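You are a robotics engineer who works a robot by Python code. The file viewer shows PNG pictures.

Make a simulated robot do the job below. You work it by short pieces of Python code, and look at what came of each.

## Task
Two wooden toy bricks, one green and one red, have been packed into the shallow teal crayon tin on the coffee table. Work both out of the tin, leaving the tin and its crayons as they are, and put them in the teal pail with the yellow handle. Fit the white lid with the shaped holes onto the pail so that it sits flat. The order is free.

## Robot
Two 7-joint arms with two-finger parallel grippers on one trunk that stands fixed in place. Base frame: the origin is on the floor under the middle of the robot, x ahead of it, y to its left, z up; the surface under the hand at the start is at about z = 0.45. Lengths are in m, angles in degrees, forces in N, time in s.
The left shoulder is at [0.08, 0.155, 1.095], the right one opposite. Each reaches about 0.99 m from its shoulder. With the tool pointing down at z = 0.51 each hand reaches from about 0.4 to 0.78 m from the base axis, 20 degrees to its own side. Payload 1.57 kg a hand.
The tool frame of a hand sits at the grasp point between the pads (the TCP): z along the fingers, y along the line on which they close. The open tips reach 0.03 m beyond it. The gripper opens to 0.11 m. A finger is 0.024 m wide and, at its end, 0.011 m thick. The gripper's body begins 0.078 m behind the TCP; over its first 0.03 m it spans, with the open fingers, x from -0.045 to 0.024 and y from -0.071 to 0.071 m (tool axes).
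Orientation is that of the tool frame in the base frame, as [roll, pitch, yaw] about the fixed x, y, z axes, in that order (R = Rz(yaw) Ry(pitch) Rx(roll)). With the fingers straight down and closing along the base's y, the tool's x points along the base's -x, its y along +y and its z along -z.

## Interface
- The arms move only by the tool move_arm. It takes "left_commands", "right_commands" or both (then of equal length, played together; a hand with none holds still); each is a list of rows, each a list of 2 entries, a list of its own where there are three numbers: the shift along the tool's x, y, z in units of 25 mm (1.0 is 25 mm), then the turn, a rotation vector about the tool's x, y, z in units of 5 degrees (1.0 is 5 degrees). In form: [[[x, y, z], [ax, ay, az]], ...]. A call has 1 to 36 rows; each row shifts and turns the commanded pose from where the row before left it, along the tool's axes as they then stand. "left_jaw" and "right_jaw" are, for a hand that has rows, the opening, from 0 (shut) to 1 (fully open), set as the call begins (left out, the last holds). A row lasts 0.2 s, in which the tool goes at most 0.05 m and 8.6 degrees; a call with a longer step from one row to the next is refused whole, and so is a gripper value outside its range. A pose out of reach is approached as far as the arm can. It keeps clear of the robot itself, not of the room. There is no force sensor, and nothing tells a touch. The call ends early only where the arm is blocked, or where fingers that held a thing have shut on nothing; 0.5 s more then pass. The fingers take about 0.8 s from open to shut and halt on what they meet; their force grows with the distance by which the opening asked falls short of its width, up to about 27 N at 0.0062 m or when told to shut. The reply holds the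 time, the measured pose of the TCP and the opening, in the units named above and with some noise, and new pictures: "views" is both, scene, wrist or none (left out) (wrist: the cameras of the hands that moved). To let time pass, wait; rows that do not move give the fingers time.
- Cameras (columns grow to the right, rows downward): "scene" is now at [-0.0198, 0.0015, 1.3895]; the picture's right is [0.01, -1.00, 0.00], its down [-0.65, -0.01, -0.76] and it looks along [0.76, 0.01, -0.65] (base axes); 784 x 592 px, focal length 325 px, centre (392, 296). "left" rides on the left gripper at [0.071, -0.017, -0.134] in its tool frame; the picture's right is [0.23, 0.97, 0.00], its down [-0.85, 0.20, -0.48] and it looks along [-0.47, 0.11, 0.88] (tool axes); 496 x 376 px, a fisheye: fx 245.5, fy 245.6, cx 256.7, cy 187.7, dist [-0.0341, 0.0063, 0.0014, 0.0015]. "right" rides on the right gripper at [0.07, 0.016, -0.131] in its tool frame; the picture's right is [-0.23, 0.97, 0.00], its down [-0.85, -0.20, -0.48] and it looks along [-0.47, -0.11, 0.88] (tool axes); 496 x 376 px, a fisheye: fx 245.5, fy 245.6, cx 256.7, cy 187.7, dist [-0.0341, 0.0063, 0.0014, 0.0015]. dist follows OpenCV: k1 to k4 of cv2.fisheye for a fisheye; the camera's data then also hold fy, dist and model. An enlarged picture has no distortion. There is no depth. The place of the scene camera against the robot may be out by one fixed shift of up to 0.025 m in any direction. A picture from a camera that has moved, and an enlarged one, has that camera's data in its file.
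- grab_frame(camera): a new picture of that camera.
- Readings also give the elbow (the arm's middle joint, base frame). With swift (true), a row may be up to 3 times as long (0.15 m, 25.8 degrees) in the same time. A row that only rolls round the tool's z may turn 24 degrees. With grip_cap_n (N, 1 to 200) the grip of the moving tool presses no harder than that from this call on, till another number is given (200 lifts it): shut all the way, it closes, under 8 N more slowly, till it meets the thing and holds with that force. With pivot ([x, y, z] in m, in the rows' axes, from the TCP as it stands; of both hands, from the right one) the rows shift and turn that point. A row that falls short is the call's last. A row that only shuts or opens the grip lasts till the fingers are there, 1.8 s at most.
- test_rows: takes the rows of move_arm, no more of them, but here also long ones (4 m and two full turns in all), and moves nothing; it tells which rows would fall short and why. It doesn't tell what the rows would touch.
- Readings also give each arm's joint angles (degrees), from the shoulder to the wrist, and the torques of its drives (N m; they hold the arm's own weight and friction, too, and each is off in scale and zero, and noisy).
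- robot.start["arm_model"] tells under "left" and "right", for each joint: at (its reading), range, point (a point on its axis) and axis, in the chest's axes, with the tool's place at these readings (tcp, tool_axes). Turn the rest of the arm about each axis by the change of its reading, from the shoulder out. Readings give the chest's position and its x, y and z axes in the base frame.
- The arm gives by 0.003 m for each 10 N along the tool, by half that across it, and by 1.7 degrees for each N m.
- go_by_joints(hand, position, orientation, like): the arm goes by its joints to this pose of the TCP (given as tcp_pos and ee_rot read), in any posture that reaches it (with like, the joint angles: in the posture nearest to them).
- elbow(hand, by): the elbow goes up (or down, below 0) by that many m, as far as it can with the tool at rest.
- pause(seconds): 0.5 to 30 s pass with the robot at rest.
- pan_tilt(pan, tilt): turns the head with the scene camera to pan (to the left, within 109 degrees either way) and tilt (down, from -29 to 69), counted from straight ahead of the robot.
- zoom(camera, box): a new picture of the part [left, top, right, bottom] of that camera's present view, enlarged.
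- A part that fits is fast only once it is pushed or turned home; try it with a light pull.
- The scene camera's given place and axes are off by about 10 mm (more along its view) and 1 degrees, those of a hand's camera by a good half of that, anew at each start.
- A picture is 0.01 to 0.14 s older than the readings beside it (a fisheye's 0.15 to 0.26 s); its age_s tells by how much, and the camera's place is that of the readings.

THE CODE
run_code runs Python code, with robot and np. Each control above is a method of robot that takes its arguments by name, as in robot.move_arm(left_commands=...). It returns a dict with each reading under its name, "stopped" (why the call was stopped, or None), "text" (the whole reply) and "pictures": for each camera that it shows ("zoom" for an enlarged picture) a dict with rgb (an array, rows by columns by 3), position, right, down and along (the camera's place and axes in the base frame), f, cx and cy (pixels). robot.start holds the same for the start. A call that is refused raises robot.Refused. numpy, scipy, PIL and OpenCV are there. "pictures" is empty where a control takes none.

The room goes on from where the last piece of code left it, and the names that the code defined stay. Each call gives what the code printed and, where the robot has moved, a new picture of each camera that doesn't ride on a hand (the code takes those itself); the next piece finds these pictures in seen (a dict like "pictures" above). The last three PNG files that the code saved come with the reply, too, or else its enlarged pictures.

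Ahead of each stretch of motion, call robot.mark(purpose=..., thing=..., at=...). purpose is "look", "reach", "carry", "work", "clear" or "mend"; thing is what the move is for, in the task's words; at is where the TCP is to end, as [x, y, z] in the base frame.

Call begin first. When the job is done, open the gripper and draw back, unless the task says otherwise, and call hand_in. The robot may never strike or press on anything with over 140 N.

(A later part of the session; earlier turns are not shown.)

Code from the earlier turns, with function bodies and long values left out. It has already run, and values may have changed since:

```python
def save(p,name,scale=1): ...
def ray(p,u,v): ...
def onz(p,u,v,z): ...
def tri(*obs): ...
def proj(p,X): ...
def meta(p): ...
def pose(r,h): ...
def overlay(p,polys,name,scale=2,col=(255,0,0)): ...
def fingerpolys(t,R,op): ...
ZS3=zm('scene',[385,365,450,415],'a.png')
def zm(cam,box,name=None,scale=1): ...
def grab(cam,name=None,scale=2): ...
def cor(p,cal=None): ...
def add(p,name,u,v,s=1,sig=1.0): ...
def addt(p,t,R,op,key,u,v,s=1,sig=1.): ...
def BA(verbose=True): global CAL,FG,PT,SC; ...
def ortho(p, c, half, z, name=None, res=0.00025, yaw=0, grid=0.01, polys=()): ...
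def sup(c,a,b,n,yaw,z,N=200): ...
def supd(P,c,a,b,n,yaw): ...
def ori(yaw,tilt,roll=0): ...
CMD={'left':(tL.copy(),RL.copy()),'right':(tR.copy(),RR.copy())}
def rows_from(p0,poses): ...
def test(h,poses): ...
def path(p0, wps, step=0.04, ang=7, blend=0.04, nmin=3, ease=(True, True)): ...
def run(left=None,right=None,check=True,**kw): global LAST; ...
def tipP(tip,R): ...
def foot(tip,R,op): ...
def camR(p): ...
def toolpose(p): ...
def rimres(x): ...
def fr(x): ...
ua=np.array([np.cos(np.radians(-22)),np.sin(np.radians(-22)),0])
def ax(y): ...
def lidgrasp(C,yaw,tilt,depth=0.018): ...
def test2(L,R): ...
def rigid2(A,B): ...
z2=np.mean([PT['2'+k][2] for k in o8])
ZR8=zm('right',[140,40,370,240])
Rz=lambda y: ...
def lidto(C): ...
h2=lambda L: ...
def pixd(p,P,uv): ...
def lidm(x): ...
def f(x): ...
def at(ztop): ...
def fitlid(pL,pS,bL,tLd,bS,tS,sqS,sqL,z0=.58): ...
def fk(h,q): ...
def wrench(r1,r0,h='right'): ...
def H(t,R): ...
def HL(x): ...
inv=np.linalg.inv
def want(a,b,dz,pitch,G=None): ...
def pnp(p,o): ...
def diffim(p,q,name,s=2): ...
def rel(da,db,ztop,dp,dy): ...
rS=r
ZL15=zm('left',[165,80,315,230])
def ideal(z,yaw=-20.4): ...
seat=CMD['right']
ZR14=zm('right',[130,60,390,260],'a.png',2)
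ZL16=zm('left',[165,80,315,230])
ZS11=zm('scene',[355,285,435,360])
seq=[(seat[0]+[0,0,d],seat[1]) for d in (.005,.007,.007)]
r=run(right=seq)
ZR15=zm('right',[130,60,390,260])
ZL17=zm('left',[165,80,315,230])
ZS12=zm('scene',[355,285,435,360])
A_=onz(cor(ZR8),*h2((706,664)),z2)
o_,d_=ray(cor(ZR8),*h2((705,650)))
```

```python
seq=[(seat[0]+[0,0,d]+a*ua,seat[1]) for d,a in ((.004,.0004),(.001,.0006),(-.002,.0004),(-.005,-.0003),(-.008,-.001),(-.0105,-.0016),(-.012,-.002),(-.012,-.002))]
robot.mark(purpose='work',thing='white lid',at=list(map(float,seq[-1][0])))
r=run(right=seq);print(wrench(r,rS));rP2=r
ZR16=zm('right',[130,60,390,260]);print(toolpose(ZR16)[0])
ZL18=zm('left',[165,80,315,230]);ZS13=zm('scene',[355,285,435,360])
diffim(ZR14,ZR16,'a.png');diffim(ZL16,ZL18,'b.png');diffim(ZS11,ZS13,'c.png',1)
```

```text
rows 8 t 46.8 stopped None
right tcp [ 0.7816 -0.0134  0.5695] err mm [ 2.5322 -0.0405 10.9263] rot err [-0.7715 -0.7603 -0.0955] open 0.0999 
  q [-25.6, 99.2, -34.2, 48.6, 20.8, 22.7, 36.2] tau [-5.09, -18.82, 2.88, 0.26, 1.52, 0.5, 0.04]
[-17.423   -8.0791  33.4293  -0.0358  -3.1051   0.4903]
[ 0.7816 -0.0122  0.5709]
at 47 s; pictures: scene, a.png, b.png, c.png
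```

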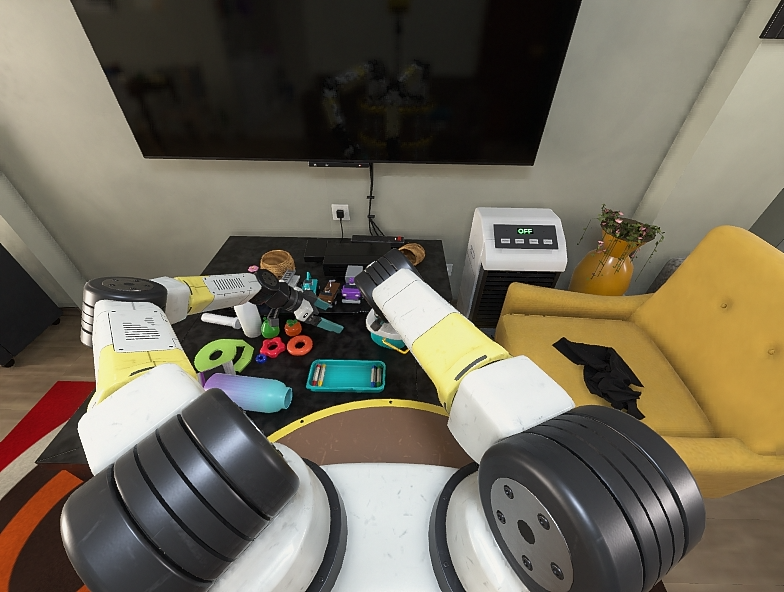

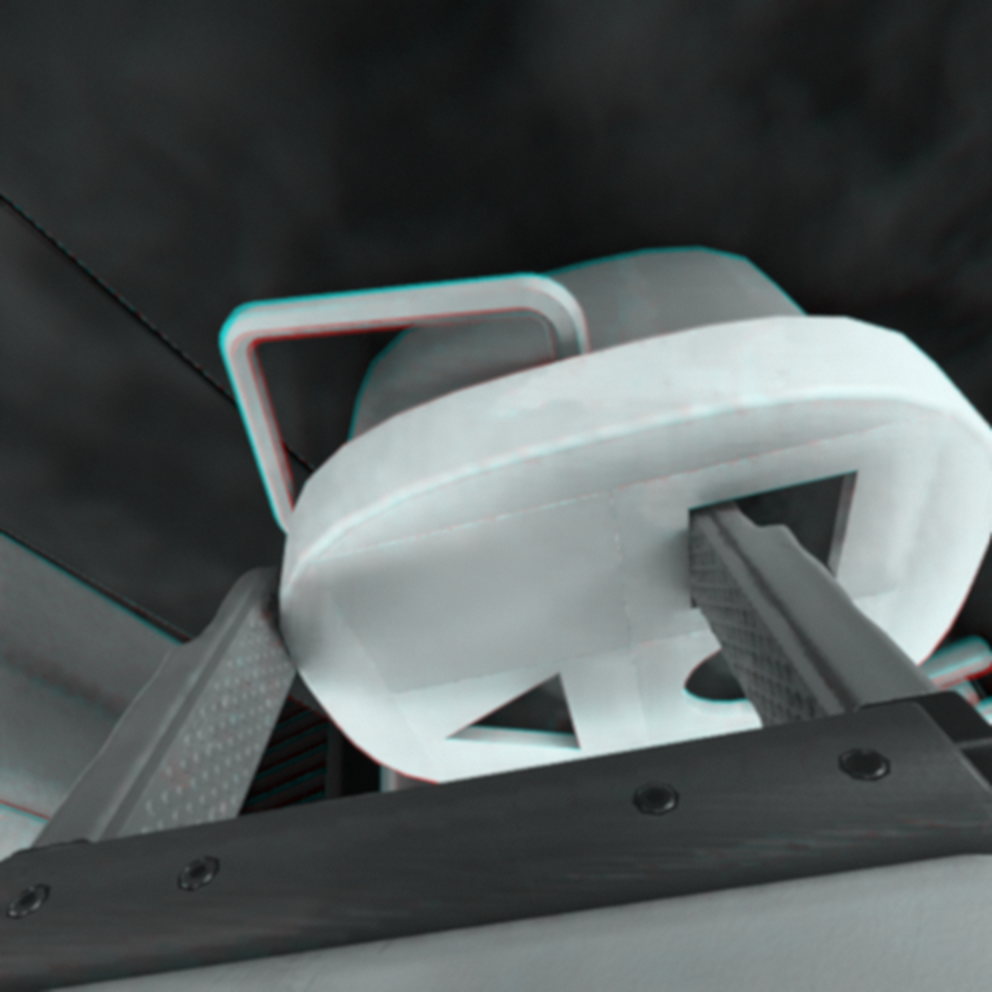

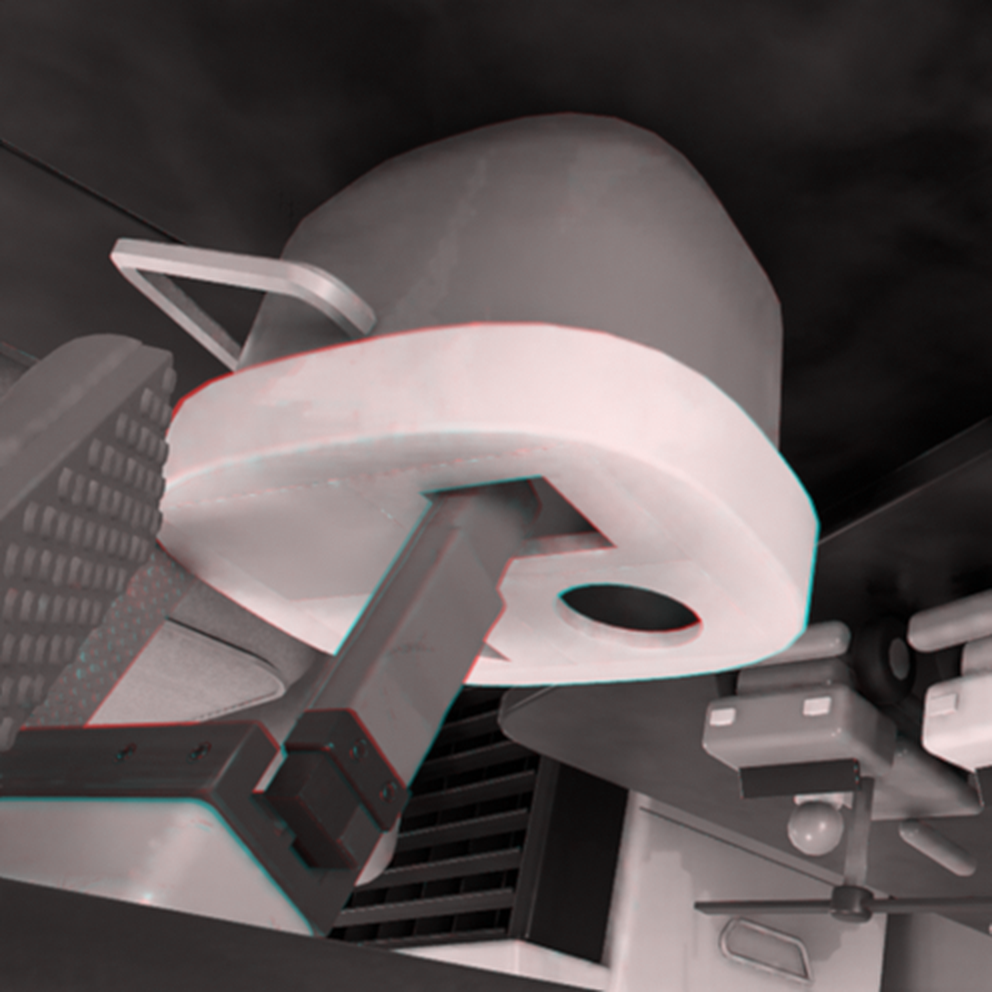

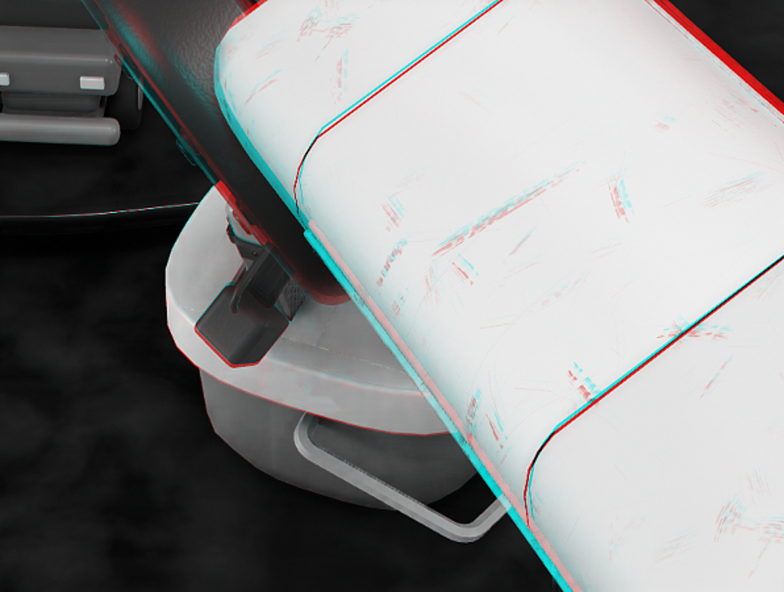

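```python
Y=pnp(ZR16,{'s_nl':(858,471),'s_nr':(690,508),'s_fr':(692,607),'t_tip':(444,738),'t_near':(560,671),'t_far':(581,749)})
Gi=inv(H(*toolpose(ZR16)))@HL(Y)
print([ (Gi@[a,.025,z,1])[:3] for a in (-.0445,-.0102) for z in (0,-.005)])
rest=(seat[0]+[0,0,-.0018]+.0006*ua,seat[1])
robot.mark(purpose='clear',thing='white lid',at=list(map(float,rest[0])))
r=run(right=path(CMD['right'],[rest],step=.008))
r=run(right=[rest],right_jaw=1.0)
ZR17=zm('right',[130,60,390,260],'a.png',2)
ZL19=zm('left',[165,80,315,230]);diffim(ZL16,ZL19,'b.png')
```

```text
[  0.8246   0.0085   0.562   -0.148   -0.3432 -21.3096] 0.37967921675259364
[array([0.0154, 0.0597, 0.004 ]), array([0.0173, 0.0597, 0.0086]), array([-0.0164,  0.0602,  0.0168]), array([-0.0145,  0.0602,  0.0215])]
rows 4 t 47.8 stopped None
right tcp [ 0.7807 -0.0145  0.5694] err mm [-0.7785 -0.1665  0.6263] rot err [-0.3718 -0.2761  0.0797] open 0.0999 
  q [-25.2, 98.5, -33.2, 49.4, 20.8, 22.5, 35.1] tau [-4.76, -33.18, -4.19, -1.55, 0.42, -0.11, -0.01]
rows 1 t 48.6 stopped None
right tcp [ 0.7796 -0.0144  0.5668] err mm [-1.8785 -0.0665 -1.9737] rot err [0.1143 0.1731 0.189 ] open 0.1098 
  q [-24.6, 98.6, -32.7, 48.8, 20.8, 23.1, 34.6] tau [-4.83, -35.5, -4.72, -2.01, 0.2, -0.53, -0.13]
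at 49 s; pictures: scene, a.png, b.png
```

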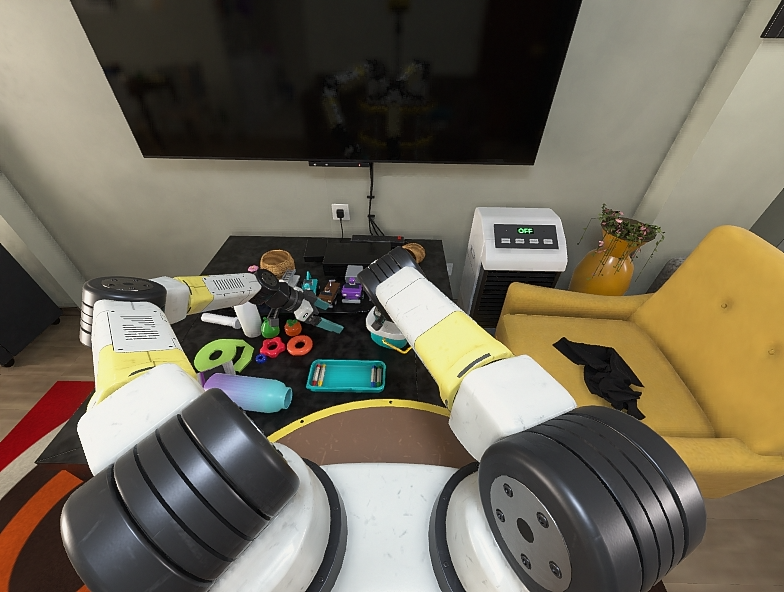

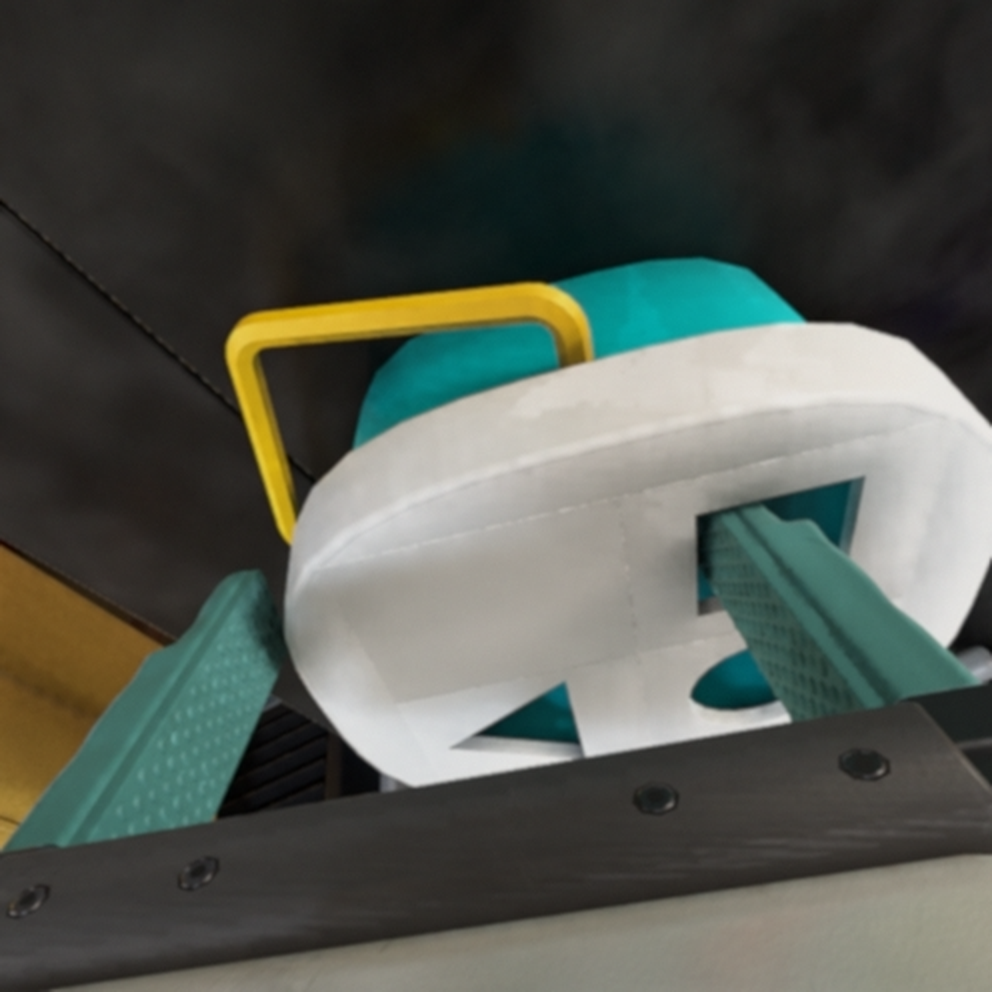

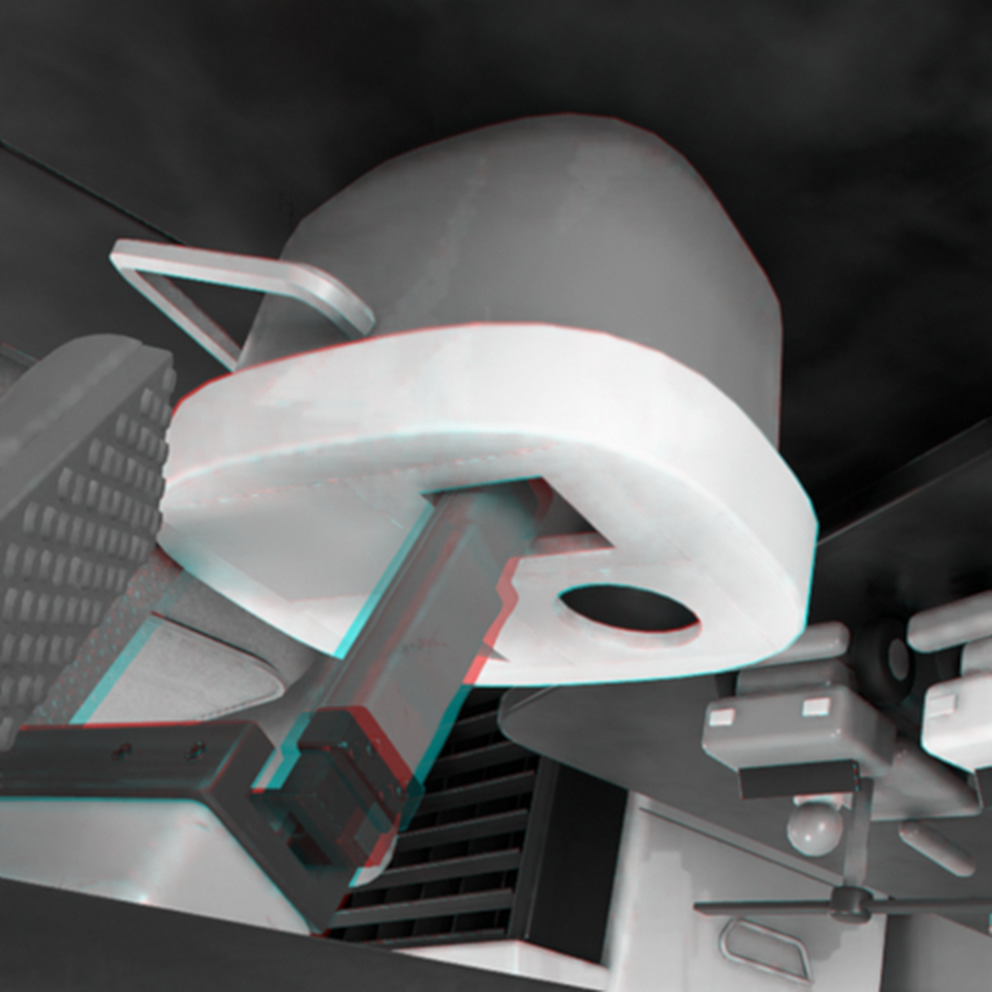

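```python
c,Rr=CMD['right']
end=(np.array([0.68,-0.14,0.71]),ori(-8,24))
first=[(c-d*Rr[:,2]+.0008*ua,Rr) for d in (.004,.012,.024,.04)]
pp=first+path(first[-1],[(c-.09*Rr[:,2],Rr),end],blend=.04,step=.035,ease=(False,True))
robot.mark(purpose='clear',thing='white lid',at=list(map(float,end[0])))
r=run(right=pp)
ZL20=zm('left',[165,80,315,230]);overlay(cor(ZL20),ideal(.5614,-20.8),'a.png')
ZS14=zm('scene',[355,285,435,360]);overlay(cor(ZS14),ideal(.5614,-20.8),'b.png',1)
ZS15=zm('scene',[290,290,460,420],'c.png')
```

```text
rows 12 t 51.3 stopped None
right tcp [ 0.6793 -0.1391  0.7101] err mm [-0.7  0.9  0.1] rot err [-0.0766  0.1117 -0.0406] open 0.1098 
  q [-12.6, 62.8, -16.0, 102.3, 4.6, -6.9, 9.5] tau [-4.82, -29.8, -1.27, -1.38, 0.2, -0.76, -0.12]
at 51 s; pictures: scene, a.png, b.png, c.png
```

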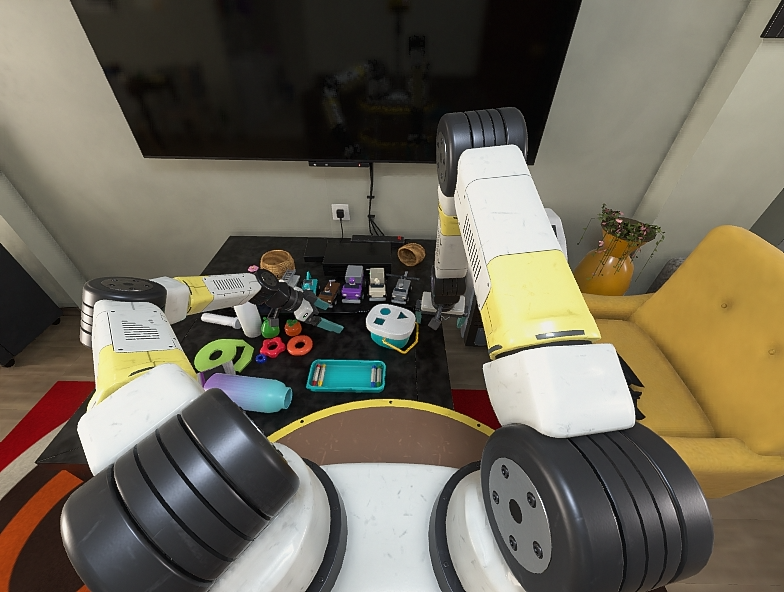

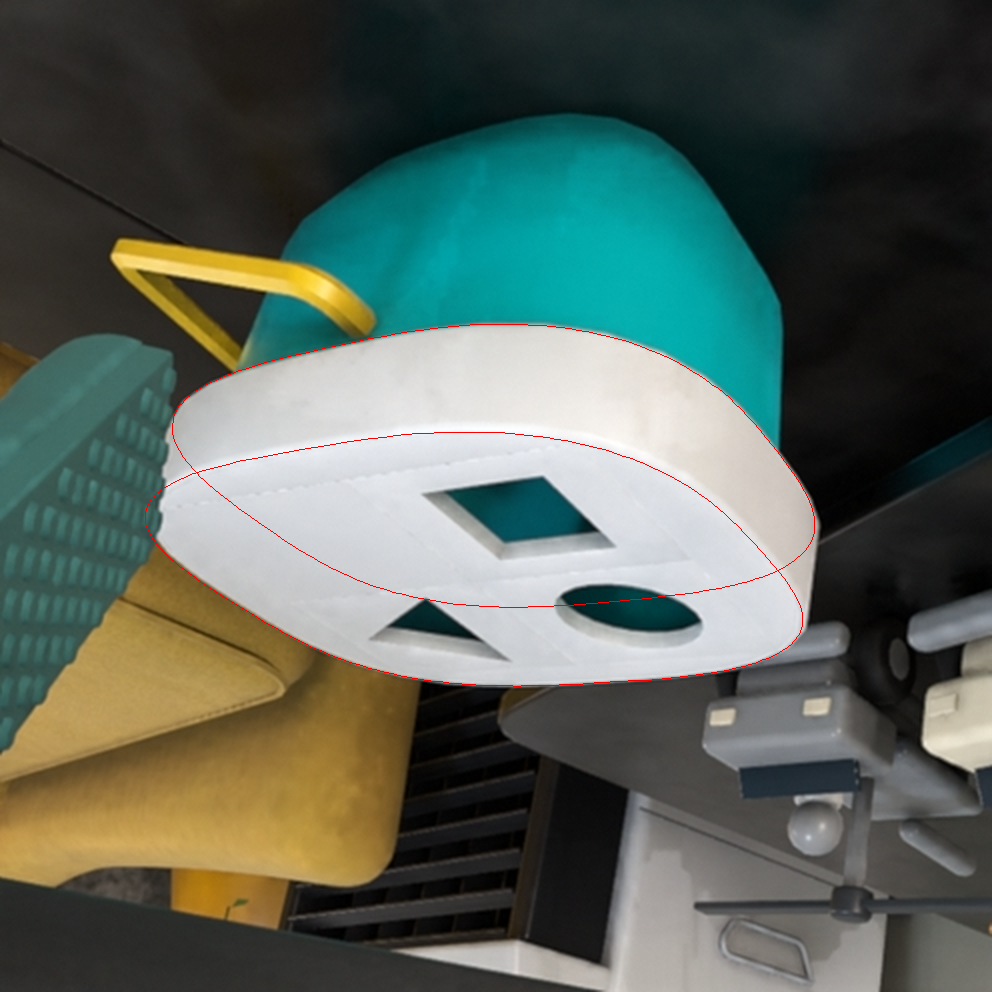

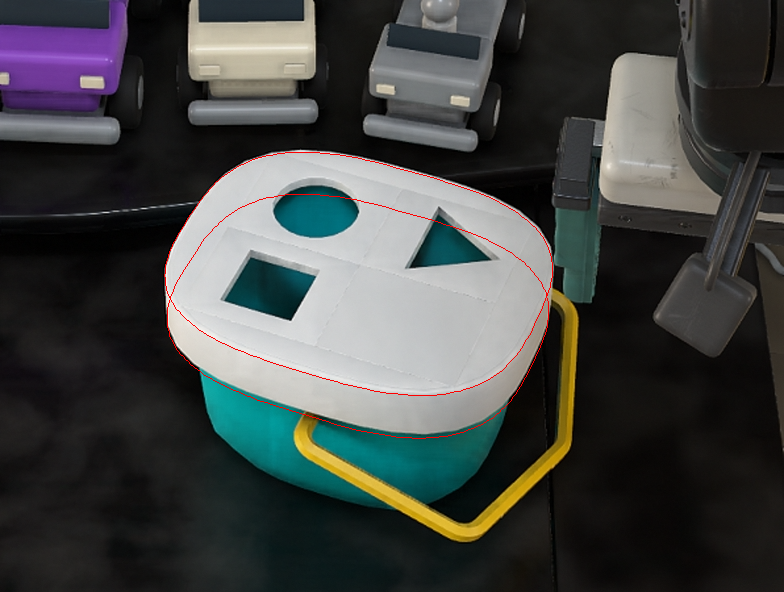

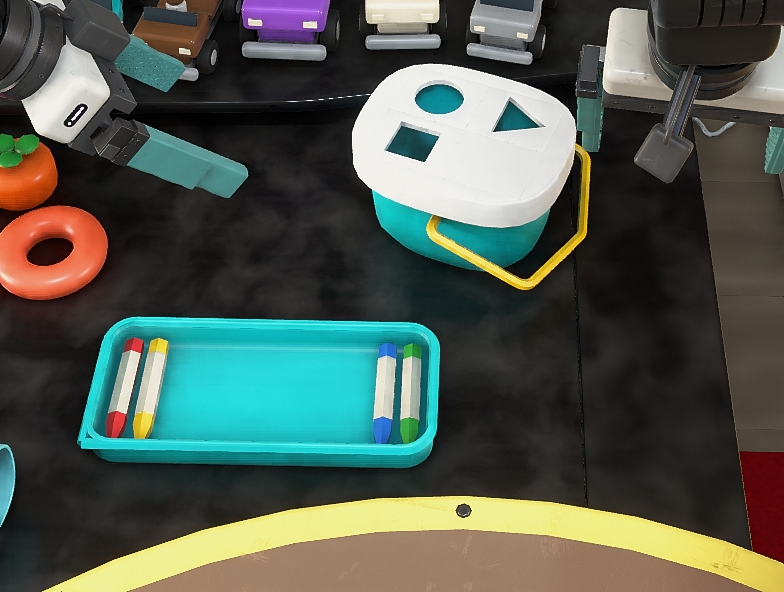

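Request:
hand_in()

```text
Handed in.
```

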